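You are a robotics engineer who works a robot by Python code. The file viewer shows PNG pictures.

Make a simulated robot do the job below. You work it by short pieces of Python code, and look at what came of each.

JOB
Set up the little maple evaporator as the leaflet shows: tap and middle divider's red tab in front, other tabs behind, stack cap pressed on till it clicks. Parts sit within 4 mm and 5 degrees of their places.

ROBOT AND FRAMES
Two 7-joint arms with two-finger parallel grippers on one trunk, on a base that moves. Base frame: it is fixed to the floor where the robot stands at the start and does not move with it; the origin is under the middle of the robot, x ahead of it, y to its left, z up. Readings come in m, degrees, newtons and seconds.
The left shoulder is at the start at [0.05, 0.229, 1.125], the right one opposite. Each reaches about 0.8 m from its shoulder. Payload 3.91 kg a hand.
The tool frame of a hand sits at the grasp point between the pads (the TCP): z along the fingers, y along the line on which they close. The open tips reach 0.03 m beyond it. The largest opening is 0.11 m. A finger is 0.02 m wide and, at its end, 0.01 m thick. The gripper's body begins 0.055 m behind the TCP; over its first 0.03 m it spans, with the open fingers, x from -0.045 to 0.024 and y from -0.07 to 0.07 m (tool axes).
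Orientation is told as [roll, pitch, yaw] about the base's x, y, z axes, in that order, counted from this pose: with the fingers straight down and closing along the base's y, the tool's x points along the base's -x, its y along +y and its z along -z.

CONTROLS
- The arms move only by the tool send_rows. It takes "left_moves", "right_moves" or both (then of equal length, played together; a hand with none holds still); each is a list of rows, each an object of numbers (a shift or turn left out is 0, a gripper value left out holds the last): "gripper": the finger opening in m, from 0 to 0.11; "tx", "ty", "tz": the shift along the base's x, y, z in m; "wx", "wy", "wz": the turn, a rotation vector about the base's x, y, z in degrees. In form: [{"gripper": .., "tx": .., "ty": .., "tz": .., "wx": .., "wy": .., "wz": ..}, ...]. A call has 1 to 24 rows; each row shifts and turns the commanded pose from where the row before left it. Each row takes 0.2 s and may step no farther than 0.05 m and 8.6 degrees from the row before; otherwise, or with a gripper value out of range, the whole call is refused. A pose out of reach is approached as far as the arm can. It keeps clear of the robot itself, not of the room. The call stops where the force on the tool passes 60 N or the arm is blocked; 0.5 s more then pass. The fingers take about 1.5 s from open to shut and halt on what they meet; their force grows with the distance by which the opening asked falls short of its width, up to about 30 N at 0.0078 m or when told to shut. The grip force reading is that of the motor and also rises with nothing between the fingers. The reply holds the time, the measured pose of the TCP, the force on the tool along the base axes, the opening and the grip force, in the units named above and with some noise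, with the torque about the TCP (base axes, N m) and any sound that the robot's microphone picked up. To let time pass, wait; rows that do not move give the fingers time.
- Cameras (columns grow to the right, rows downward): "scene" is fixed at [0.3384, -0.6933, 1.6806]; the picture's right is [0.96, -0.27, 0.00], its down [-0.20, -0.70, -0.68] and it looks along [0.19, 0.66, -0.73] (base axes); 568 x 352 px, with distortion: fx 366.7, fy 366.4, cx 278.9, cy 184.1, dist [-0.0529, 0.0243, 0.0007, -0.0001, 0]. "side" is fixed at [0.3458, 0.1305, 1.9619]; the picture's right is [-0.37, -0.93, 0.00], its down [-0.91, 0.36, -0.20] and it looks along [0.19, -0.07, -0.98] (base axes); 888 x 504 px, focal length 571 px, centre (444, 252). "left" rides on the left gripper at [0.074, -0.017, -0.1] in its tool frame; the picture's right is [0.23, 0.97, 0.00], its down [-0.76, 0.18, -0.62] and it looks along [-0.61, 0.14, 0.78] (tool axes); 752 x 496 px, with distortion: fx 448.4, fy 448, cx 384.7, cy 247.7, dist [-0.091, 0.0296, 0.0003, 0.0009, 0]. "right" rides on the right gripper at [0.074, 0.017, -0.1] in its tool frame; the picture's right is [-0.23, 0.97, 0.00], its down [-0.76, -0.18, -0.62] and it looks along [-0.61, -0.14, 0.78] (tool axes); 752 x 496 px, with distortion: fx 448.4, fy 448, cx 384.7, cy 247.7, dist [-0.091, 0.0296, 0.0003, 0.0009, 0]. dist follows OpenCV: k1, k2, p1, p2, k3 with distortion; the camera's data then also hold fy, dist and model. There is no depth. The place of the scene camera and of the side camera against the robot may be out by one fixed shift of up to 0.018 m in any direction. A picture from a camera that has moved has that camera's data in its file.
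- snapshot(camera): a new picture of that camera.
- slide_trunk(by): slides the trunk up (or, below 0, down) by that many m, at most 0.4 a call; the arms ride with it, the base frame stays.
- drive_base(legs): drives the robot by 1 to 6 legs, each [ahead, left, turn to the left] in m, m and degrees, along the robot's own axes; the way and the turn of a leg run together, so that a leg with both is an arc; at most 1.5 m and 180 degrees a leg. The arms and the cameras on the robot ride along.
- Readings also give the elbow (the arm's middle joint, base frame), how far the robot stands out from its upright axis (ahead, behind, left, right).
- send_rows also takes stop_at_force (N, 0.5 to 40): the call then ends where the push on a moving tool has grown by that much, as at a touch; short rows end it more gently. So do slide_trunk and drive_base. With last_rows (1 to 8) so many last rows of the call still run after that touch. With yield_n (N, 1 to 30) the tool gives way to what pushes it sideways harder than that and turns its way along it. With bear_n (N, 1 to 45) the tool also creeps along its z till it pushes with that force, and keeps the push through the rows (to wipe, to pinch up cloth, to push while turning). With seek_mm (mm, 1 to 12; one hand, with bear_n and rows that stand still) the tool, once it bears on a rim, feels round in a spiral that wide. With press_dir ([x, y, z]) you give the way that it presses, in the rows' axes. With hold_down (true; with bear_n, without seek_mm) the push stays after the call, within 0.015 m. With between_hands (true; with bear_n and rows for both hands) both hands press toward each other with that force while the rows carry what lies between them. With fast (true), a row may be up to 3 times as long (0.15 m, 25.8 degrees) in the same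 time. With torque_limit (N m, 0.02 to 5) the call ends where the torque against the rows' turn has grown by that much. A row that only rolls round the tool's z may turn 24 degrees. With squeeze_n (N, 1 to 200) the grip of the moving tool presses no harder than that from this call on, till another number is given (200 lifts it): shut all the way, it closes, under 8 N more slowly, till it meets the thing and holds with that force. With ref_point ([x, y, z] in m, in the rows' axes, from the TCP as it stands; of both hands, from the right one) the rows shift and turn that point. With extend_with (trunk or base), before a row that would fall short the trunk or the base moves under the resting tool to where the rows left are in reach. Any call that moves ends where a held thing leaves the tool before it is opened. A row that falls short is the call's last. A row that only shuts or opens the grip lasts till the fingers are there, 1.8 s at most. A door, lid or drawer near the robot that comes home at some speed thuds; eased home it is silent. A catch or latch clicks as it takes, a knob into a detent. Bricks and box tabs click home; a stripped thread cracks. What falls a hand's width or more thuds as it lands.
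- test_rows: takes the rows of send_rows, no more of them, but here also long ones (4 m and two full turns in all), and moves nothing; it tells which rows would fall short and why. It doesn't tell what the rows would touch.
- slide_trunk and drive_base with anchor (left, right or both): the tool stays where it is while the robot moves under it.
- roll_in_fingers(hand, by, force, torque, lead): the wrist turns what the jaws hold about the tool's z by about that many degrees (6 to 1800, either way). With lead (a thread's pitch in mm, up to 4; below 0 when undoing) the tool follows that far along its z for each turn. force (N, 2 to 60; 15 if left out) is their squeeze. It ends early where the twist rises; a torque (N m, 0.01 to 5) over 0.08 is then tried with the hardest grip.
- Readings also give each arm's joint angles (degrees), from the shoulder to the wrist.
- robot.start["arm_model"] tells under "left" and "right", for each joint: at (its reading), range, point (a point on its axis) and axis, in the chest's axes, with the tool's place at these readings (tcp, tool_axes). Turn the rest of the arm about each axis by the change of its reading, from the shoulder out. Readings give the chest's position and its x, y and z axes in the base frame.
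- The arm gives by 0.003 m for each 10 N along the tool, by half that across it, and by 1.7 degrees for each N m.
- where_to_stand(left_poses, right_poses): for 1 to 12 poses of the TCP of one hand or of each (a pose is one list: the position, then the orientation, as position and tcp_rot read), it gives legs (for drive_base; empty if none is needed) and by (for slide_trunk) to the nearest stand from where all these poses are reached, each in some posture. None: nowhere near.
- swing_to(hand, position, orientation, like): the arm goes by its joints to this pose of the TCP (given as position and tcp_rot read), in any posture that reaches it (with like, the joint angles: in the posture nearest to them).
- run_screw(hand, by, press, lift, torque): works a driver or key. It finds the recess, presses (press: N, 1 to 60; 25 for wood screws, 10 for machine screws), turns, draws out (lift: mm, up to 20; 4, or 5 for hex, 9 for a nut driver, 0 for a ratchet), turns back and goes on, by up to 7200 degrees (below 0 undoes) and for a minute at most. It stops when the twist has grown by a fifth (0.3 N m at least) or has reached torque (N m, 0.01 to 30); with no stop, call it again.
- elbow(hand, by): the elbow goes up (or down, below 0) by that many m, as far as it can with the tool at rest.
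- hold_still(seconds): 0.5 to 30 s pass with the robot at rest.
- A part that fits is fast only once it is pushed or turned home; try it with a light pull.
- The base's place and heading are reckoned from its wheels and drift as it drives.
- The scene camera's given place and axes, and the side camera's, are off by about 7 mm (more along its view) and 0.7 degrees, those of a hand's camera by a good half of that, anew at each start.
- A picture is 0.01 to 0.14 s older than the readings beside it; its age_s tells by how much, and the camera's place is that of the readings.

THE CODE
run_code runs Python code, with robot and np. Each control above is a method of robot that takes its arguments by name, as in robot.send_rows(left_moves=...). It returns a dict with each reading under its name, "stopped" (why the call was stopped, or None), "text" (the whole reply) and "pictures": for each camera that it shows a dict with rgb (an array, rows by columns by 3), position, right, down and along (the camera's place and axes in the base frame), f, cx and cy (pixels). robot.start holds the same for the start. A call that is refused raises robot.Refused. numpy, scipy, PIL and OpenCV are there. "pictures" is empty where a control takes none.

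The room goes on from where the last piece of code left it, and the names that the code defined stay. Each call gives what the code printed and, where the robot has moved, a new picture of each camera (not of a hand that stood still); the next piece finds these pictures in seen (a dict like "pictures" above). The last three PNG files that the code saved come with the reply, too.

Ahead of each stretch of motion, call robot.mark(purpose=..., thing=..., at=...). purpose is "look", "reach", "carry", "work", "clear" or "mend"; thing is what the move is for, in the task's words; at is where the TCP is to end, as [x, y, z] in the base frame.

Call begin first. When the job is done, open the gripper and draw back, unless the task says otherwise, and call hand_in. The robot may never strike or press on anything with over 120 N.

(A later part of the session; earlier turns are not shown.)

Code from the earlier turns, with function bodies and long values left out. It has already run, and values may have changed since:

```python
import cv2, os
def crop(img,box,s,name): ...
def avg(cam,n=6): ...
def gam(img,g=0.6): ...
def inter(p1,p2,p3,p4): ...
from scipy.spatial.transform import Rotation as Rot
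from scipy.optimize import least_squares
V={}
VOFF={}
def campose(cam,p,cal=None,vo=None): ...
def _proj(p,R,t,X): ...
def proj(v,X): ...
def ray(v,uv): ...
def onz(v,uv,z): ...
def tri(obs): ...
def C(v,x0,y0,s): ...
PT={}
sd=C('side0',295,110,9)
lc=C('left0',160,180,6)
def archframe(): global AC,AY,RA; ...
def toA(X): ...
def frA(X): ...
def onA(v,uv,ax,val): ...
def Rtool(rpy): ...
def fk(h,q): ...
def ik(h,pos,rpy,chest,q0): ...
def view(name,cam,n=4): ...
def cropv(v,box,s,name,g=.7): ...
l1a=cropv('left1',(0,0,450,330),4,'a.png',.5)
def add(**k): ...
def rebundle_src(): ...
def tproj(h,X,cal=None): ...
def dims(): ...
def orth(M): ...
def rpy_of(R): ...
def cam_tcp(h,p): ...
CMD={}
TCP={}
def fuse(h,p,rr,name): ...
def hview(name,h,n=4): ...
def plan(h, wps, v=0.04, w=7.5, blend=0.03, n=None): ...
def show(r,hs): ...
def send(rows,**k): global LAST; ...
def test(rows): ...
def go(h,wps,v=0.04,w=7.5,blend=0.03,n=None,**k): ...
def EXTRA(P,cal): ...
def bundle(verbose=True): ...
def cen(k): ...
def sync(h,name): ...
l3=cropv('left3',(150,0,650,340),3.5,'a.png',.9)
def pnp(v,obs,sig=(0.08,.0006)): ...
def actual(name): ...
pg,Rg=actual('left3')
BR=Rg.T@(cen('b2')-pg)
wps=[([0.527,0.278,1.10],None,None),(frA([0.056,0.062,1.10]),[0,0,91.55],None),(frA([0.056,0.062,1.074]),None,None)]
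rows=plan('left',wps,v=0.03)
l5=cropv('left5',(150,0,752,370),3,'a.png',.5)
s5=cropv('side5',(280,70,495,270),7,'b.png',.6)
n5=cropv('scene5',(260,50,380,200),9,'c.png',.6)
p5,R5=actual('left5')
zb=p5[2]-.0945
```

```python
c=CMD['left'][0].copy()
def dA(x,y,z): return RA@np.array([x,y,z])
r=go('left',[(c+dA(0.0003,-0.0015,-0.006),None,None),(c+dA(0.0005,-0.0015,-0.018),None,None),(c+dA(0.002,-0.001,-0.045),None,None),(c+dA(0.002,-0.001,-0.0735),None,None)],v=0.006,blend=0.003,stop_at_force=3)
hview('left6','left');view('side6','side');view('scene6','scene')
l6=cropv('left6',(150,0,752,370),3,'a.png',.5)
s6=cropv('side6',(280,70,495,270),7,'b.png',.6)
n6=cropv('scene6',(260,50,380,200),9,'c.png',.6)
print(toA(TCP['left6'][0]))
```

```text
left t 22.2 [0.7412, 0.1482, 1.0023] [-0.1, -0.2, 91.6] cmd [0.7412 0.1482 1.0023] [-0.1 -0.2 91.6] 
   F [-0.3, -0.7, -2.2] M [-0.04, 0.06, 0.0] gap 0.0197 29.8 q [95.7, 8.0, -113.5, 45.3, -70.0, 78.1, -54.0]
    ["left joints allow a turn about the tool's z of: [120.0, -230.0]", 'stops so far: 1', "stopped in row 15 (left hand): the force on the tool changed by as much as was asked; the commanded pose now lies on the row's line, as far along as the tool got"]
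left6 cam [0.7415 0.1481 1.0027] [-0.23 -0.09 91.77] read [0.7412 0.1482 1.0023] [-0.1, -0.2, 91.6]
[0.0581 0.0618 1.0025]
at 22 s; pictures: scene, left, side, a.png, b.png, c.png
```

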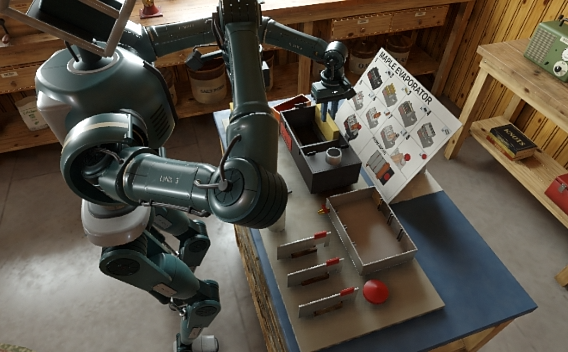

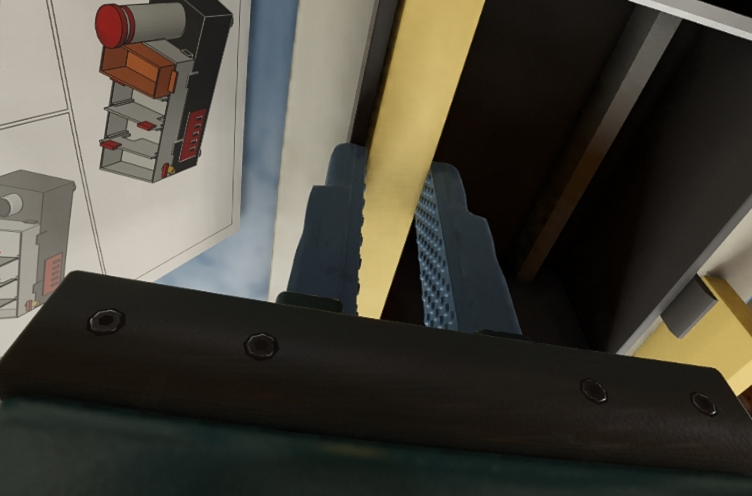

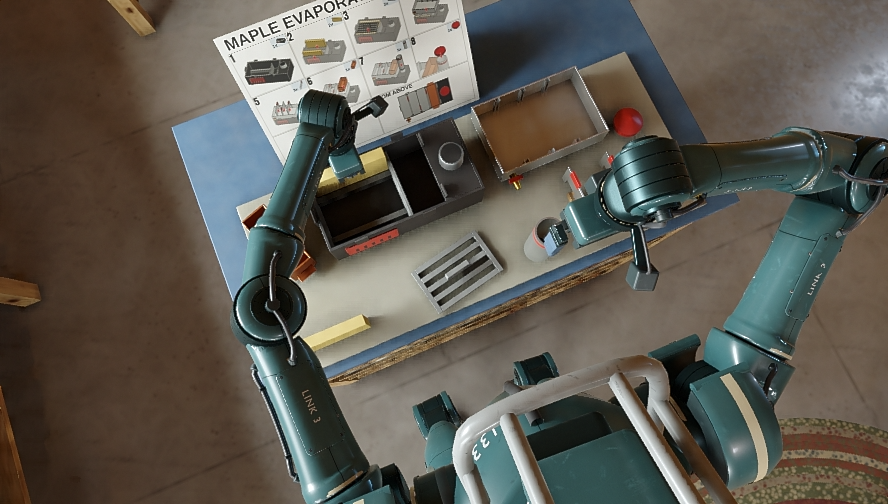

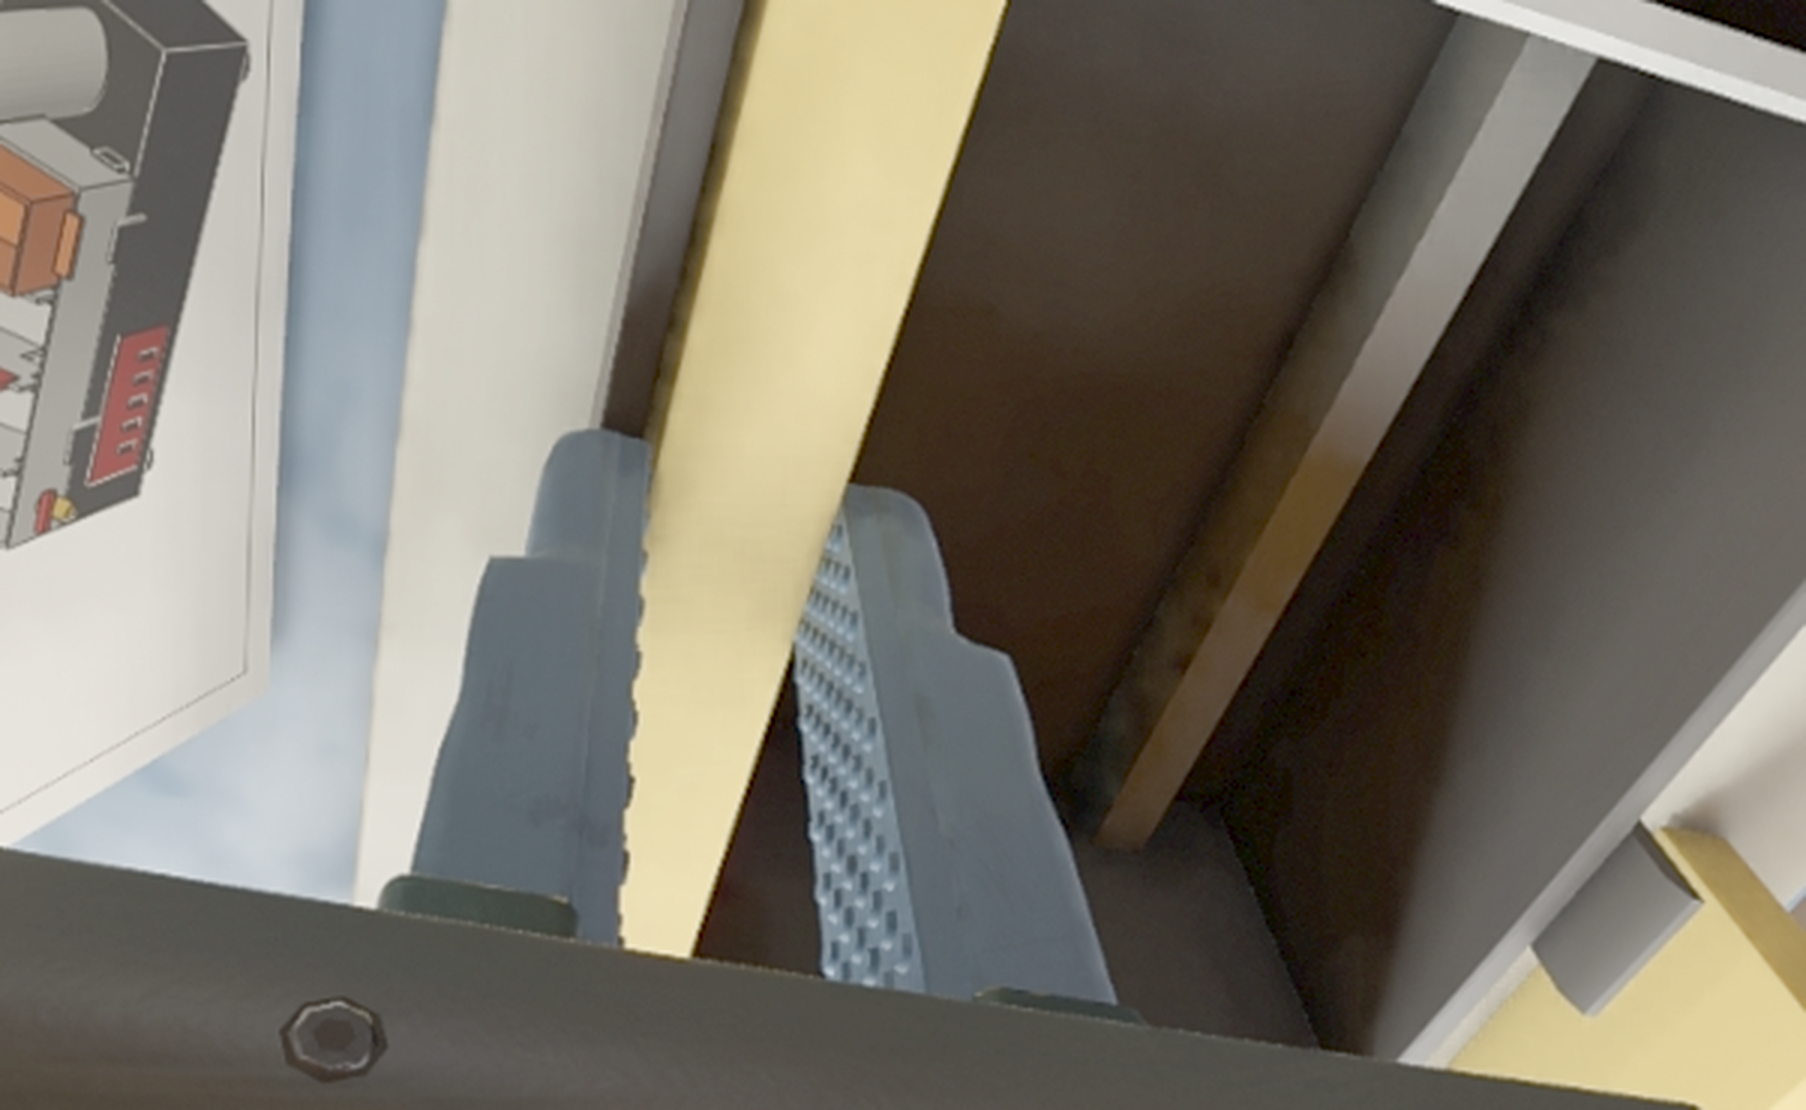

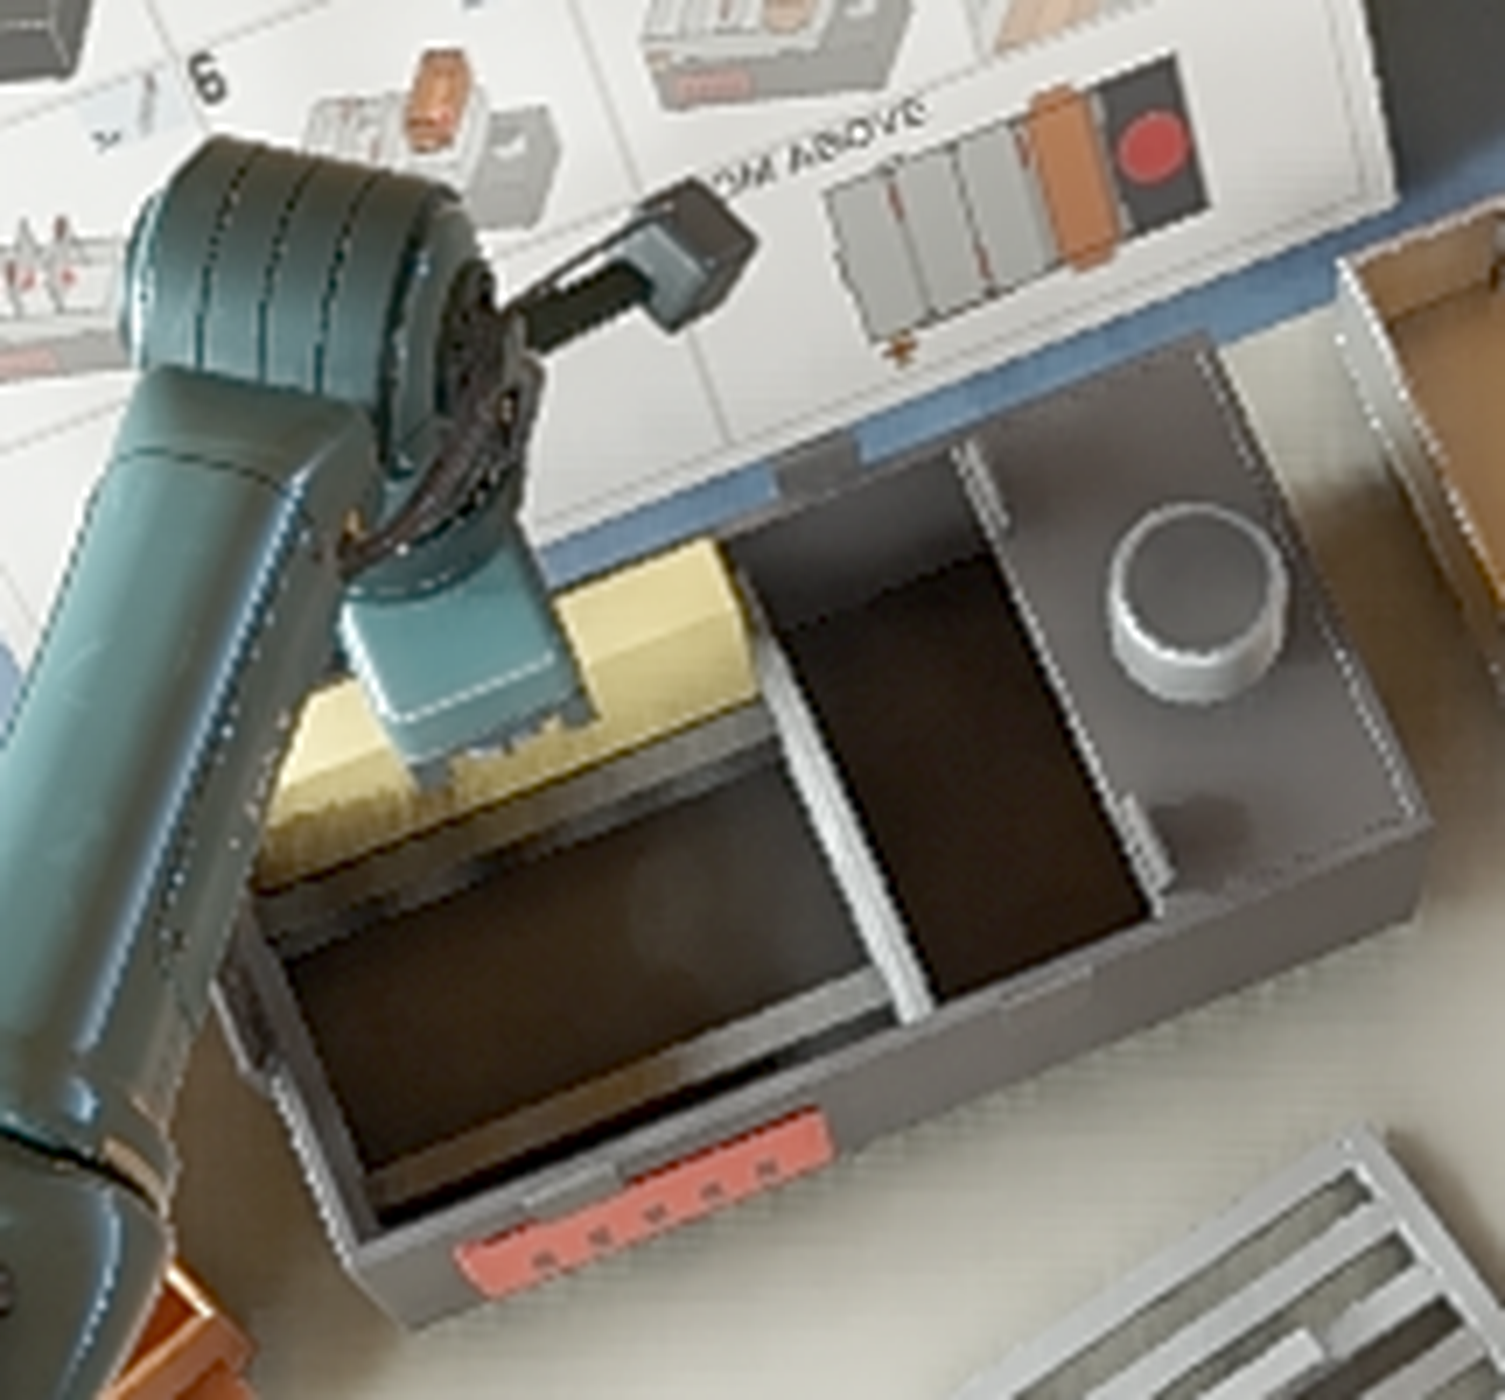

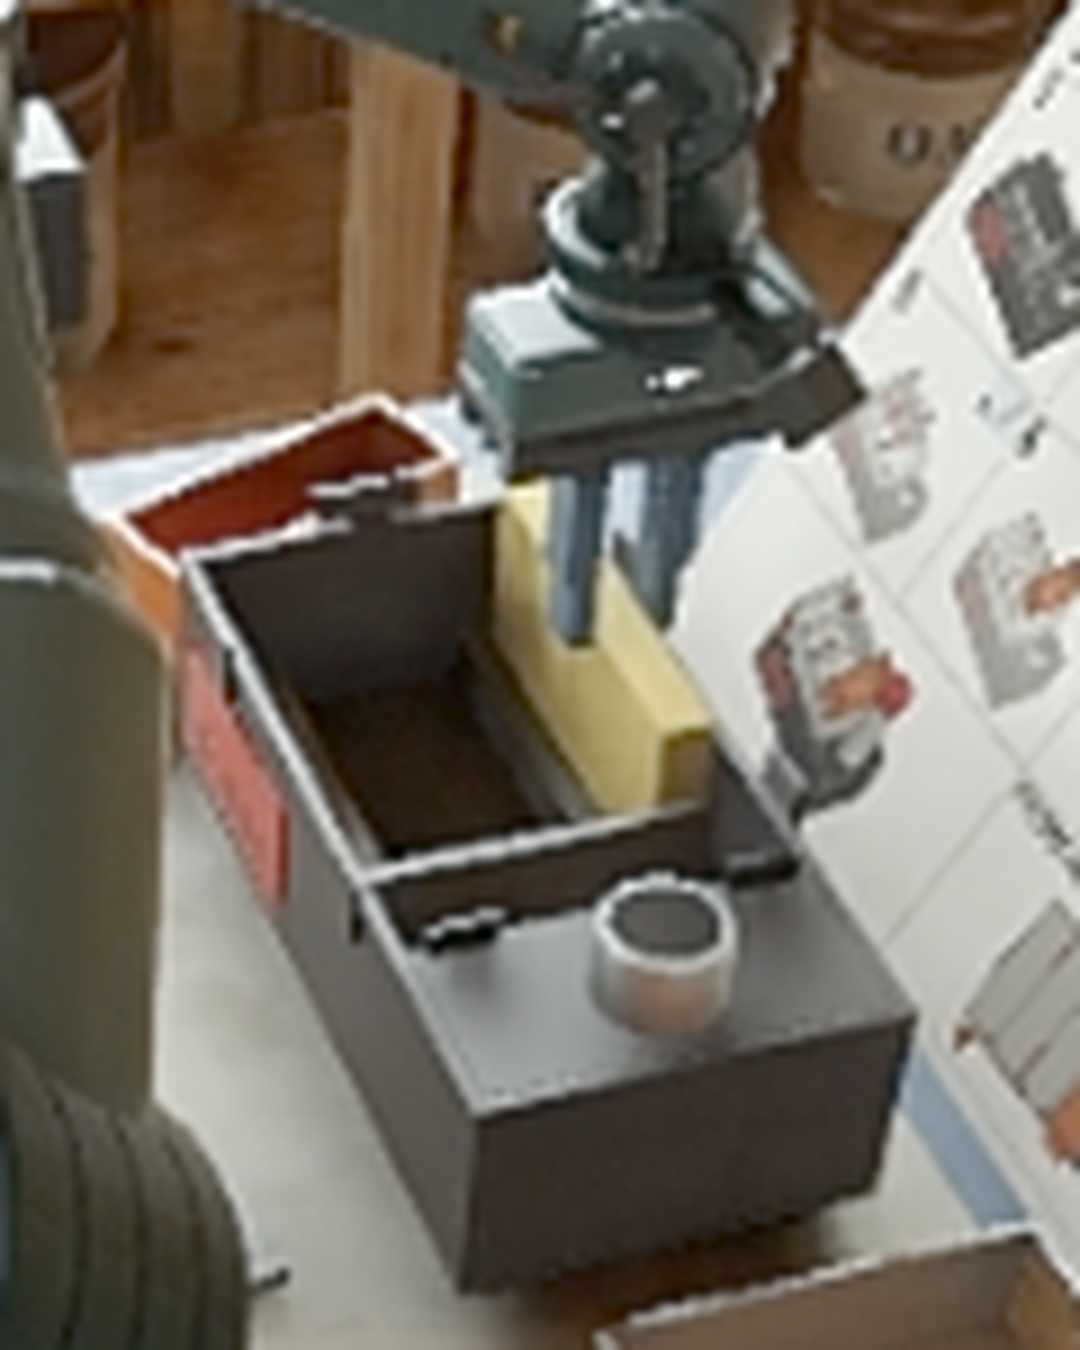

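```python
def shift(v1,v2,box):
    a=cv2.cvtColor(V[v1][1]['rgb'],cv2.COLOR_RGB2GRAY)[box[1]:box[3],box[0]:box[2]].astype(np.float32)
    b=cv2.cvtColor(V[v2][1]['rgb'],cv2.COLOR_RGB2GRAY)[box[1]:box[3],box[0]:box[2]].astype(np.float32)
    cc,W=cv2.findTransformECC(a,b,np.eye(2,3,dtype=np.float32),cv2.MOTION_TRANSLATION);return round(cc,3),W[:,2].round(2)
def archshift(v):
    print('arch shift px',shift('side0',v,(430,135,490,200)),shift('side0',v,(325,225,405,268)),'pan',shift('side0',v,(520,60,600,120)))
archshift('side5');archshift('side6')
p6,R6=TCP['left6'];zt=p6[2]-.0245
print('wall inner',onA(*l6(743,0),2,AC[2]),onA(*l6(643,432),2,AC[2]),'outer',onA(*l6(688,0),2,AC[2]),onA(*l6(601,428),2,AC[2]))
print('brick top back',onA(*l6(767,0),2,zt),onA(*l6(663,436),2,zt),'front',onA(*l6(1009,0),2,zt),onA(*l6(692,955),2,zt))
print('front rail',[onA(*l6(*u),2,.91) for u in[(1531,34),(1597,58),(1097,838),(1142,849)]])
print(toA(tri([l6(1142,849),l5(1064,638)])),toA(tri([l6(1097,838),l5(1026,628)])))
cropv('left6',(320,0,500,180),8,'a.png',.6)
```

```text
arch shift px (0.983, array([0.07, 0.11], dtype=float32)) (0.998, array([-0.03,  0.05], dtype=float32)) pan (0.952, array([0.34, 0.06], dtype=float32))
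arch shift px (0.962, array([0.22, 0.36], dtype=float32)) (0.999, array([-0.02,  0.05], dtype=float32)) pan (0.935, array([0.37, 0.23], dtype=float32))
wall inner [0.0696 0.0086 0.9699] [0.0698 0.0524 0.9699] outer [0.0744 0.0097 0.9699] [0.0743 0.053  0.9699]
brick top back [0.0681 0.0069 0.978 ] [0.0682 0.0486 0.978 ] front [0.0482 0.0021 0.978 ] [0.0482 0.1233 0.978 ]
front rail [array([-0.0374, -0.0045,  0.91  ]), array([-0.048 , -0.0042,  0.91  ]), array([-0.0378,  0.1453,  0.91  ]), array([-0.0478,  0.1461,  0.91  ])]
[-0.0449  0.1419  0.9149] [-0.0353  0.1415  0.9145]
at 22 s; pictures: a.png
```

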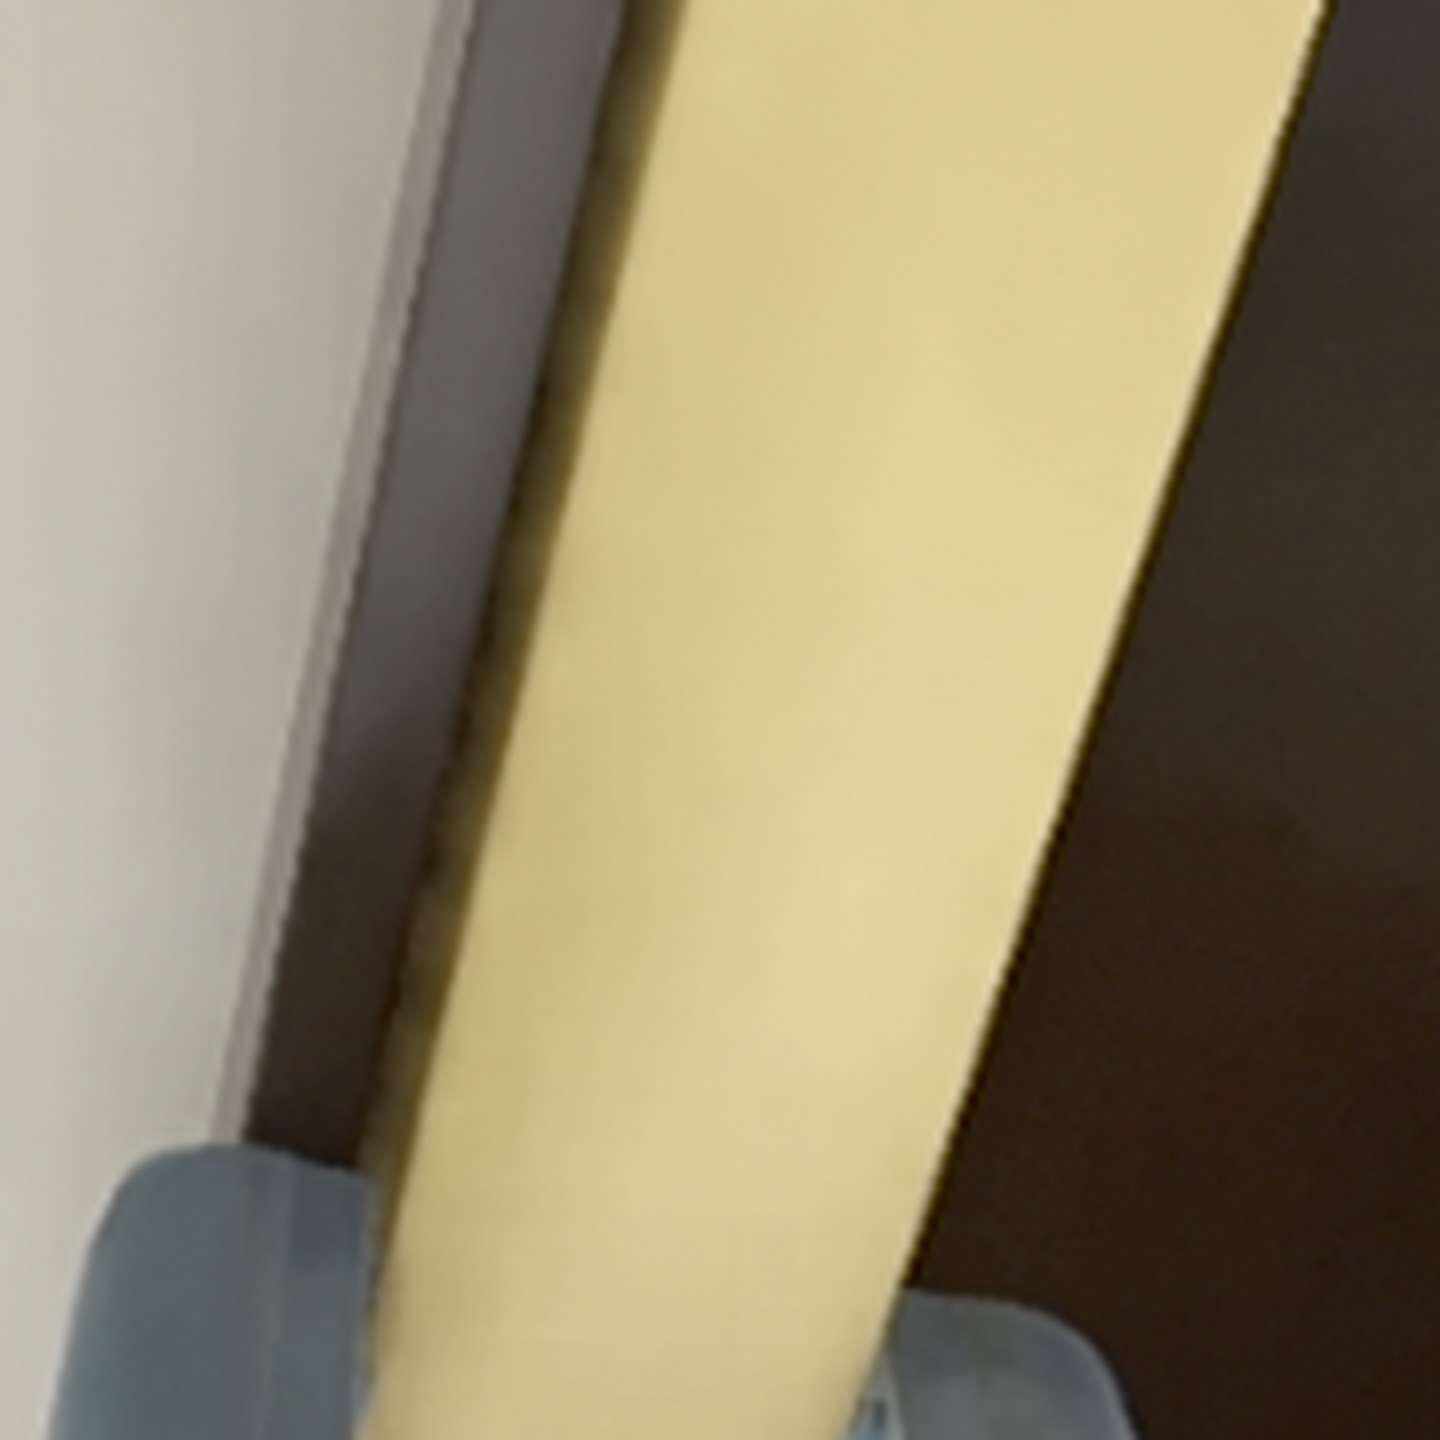

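```python
def row(d,**k): return dict(tx=float(d[0]),ty=float(d[1]),tz=float(d[2]),**k)
r=send({'left':[row(dA(.0012,0,.0003)),row(dA(0,0,-.001)),row(dA(0,0,-.001)),row(dA(0,0,-.0007)),{},{},{}]},stop_at_force=4)
hview('left7','left');l7=cropv('left7',(320,0,500,180),8,'a.png',.6);print(toA(TCP['left7'][0]))
```

```text
left t 23.7 [0.7417, 0.1482, 1.0023] [-0.1, -0.1, 91.7] cmd [0.7417 0.1482 1.0023] [-0.1 -0.1 91.7] 
   F [-0.3, 0.4, -2.4] M [-0.07, 0.01, -0.01] gap 0.0197 29.8 q [95.5, 7.8, -113.4, 44.8, -69.9, 78.3, -54.3]
    ["left joints allow a turn about the tool's z of: [110.0, -230.0]", 'stops so far: 1', "stopped in row 5 (left hand): the force on the tool changed by as much as was asked; the commanded pose now lies on the row's line, as far along as the tool got"]
left7 cam [0.7423 0.1477 1.0029] [-0.15 -0.1  91.69] read [0.7417 0.1482 1.0023] [-0.1, -0.1, 91.7]
[0.0588 0.0616 1.0026]
at 24 s; pictures: scene, side, a.png
```

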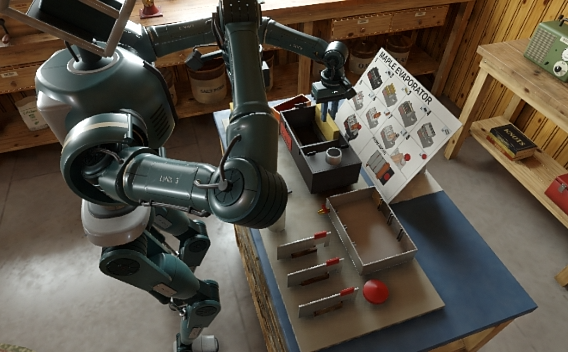

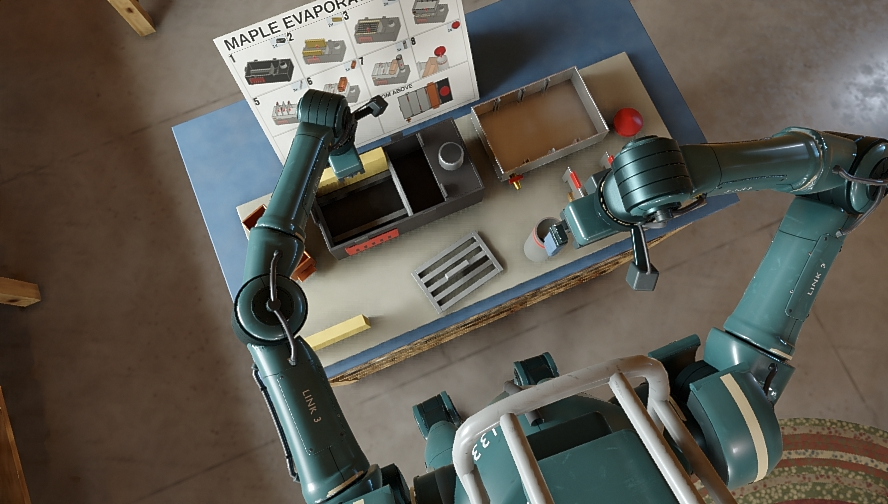

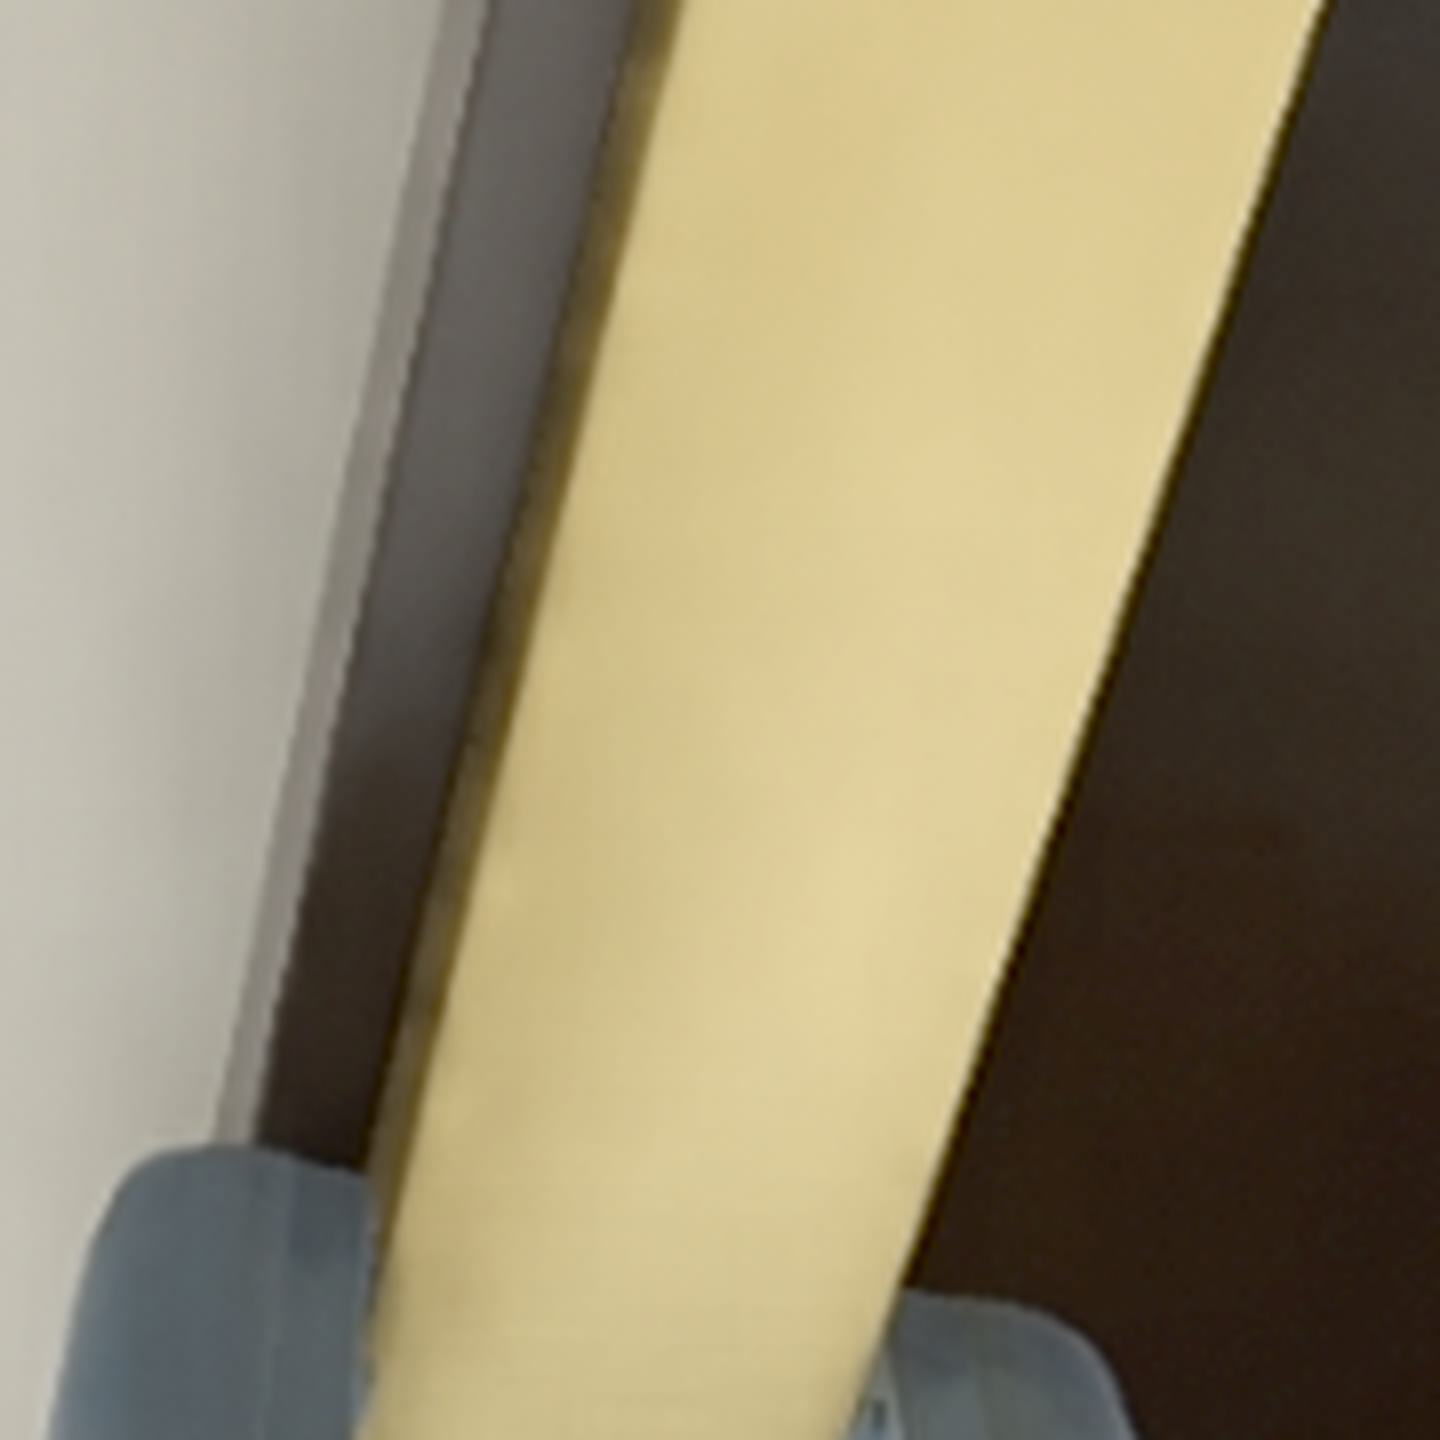

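```python
r=robot.hold_still(seconds=0.6);LAST=r;show(r,['left'])
view('side7','side');view('scene7','scene')
s7=cropv('side7',(340,135,410,200),18,'b.png',.6)
n7=cropv('scene7',(305,95,350,150),22,'c.png',.6)
print('wall inner',onA(*l7(637,0),2,AC[2]),onA(*l7(372,1160),2,AC[2]),'brick',onA(*l7(685,0),2,zt),onA(*l7(408,1160),2,zt))
```

```text
left t 24.3 [0.7417, 0.1482, 1.0023] [-0.1, -0.1, 91.7] cmd [0.7417 0.1482 1.0023] [-0.1 -0.1 91.7] 
   F [-1.0, 1.1, -2.1] M [-0.05, 0.02, -0.01] gap 0.0197 29.9 q [95.5, 7.8, -113.4, 44.7, -69.9, 78.3, -54.3]
    ['left_mean force: [-0.81, 0.29, -2.67]', 'right_mean force: [0.13, 0.01, -0.05]', 'stops so far: 1']
wall inner [0.0697 0.0083 0.9699] [0.0696 0.0524 0.9699] brick [0.0687 0.0067 0.978 ] [0.0688 0.0483 0.978 ]
at 24 s; pictures: scene, side, b.png, c.png
```

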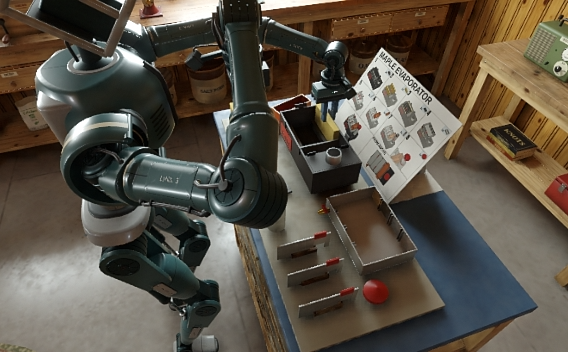

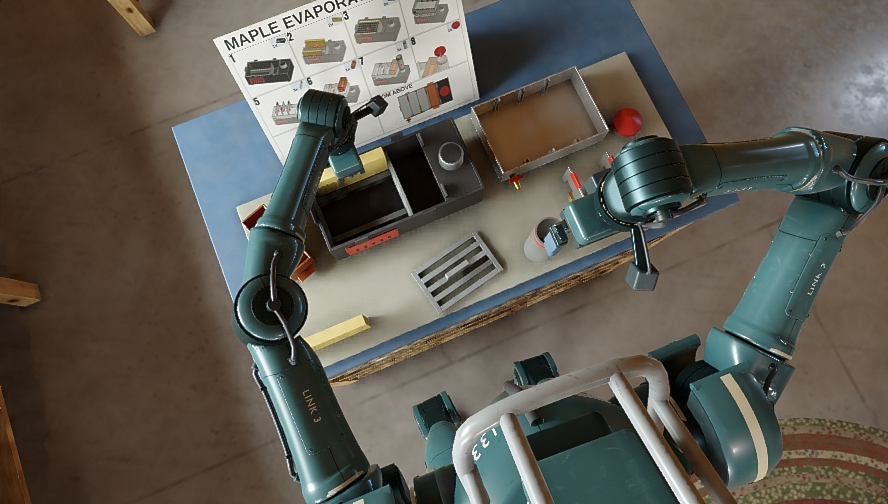

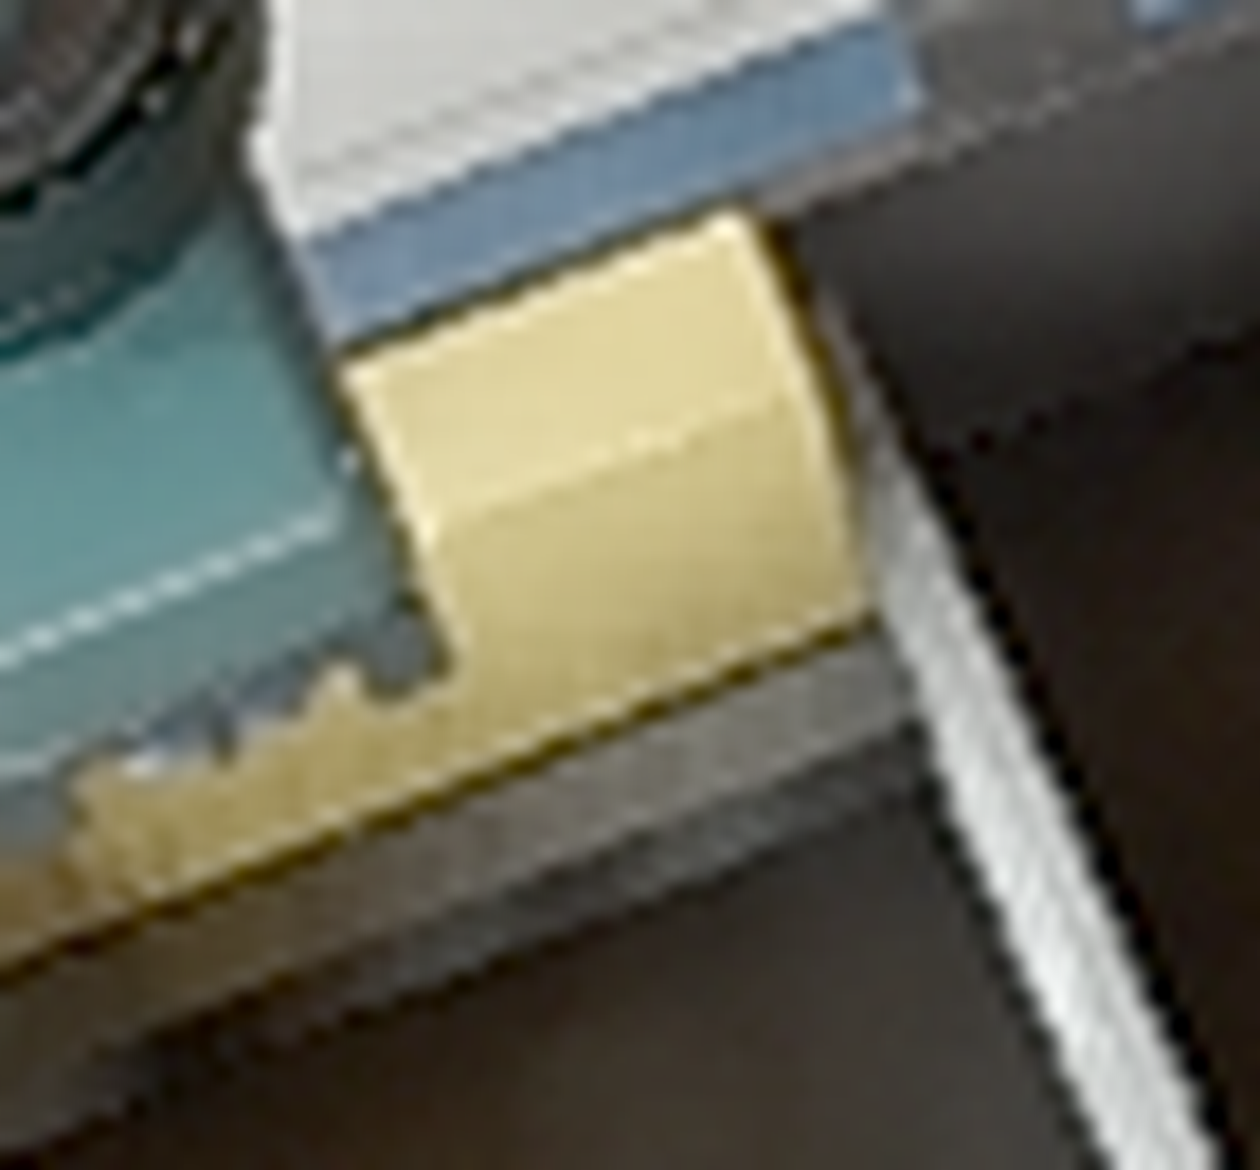

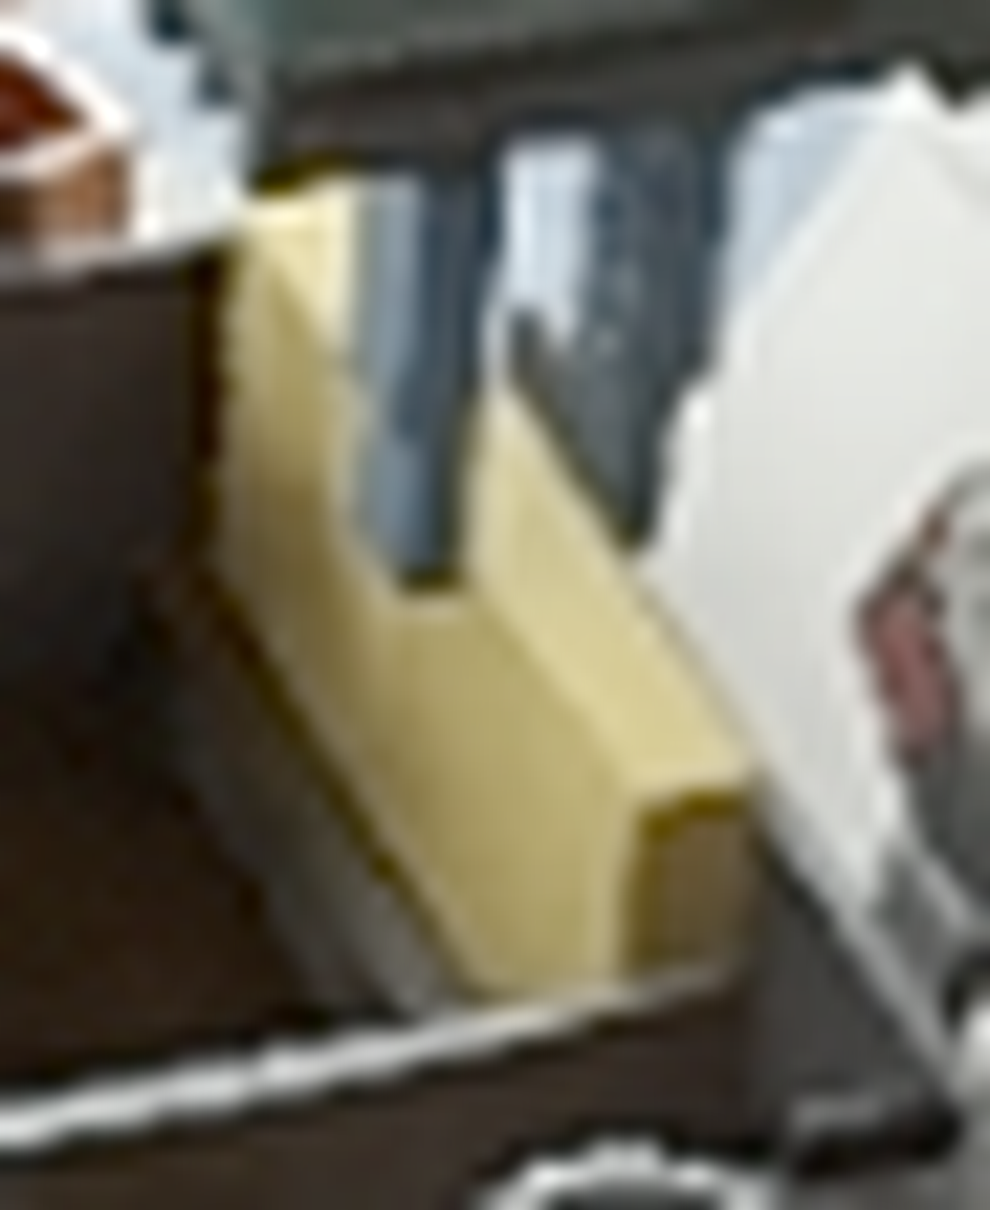

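```python
robot.mark(purpose='clear',thing='first fire brick',at=[0.74,0.15,1.04])
r=send({'left':[{'tz':0.0004},{'gripper':0.026},{},{'tz':0.008},{'tz':0.015},{'tz':0.012}]})
hview('left8','left');view('side8','side');view('scene8','scene')
l8=cropv('left8',(150,0,752,370),3,'a.png',.5)
s8=cropv('side8',(280,70,495,270),7,'b.png',.6)
n8=cropv('scene8',(260,50,380,200),9,'c.png',.6)
```

```text
left t 26.1 [0.7423, 0.1484, 1.0375] [-0.1, -0.1, 91.7] cmd [0.7417 0.1482 1.0377] [-0.1 -0.1 91.7] 
   F [-0.2, -0.1, -0.2] M [-0.01, 0.01, -0.01] gap 0.0256 0.0 q [98.7, 8.1, -112.2, 45.0, -69.1, 81.7, -54.4]
    ["left joints allow a turn about the tool's z of: [110.0, -230.0]", 'stops so far: 1']
left8 cam [0.7421 0.1477 1.0378] [-0.18  0.06 91.62] read [0.7423 0.1484 1.0375] [-0.1, -0.1, 91.7]
at 26 s; pictures: scene, left, side, a.png, b.png, c.png
```

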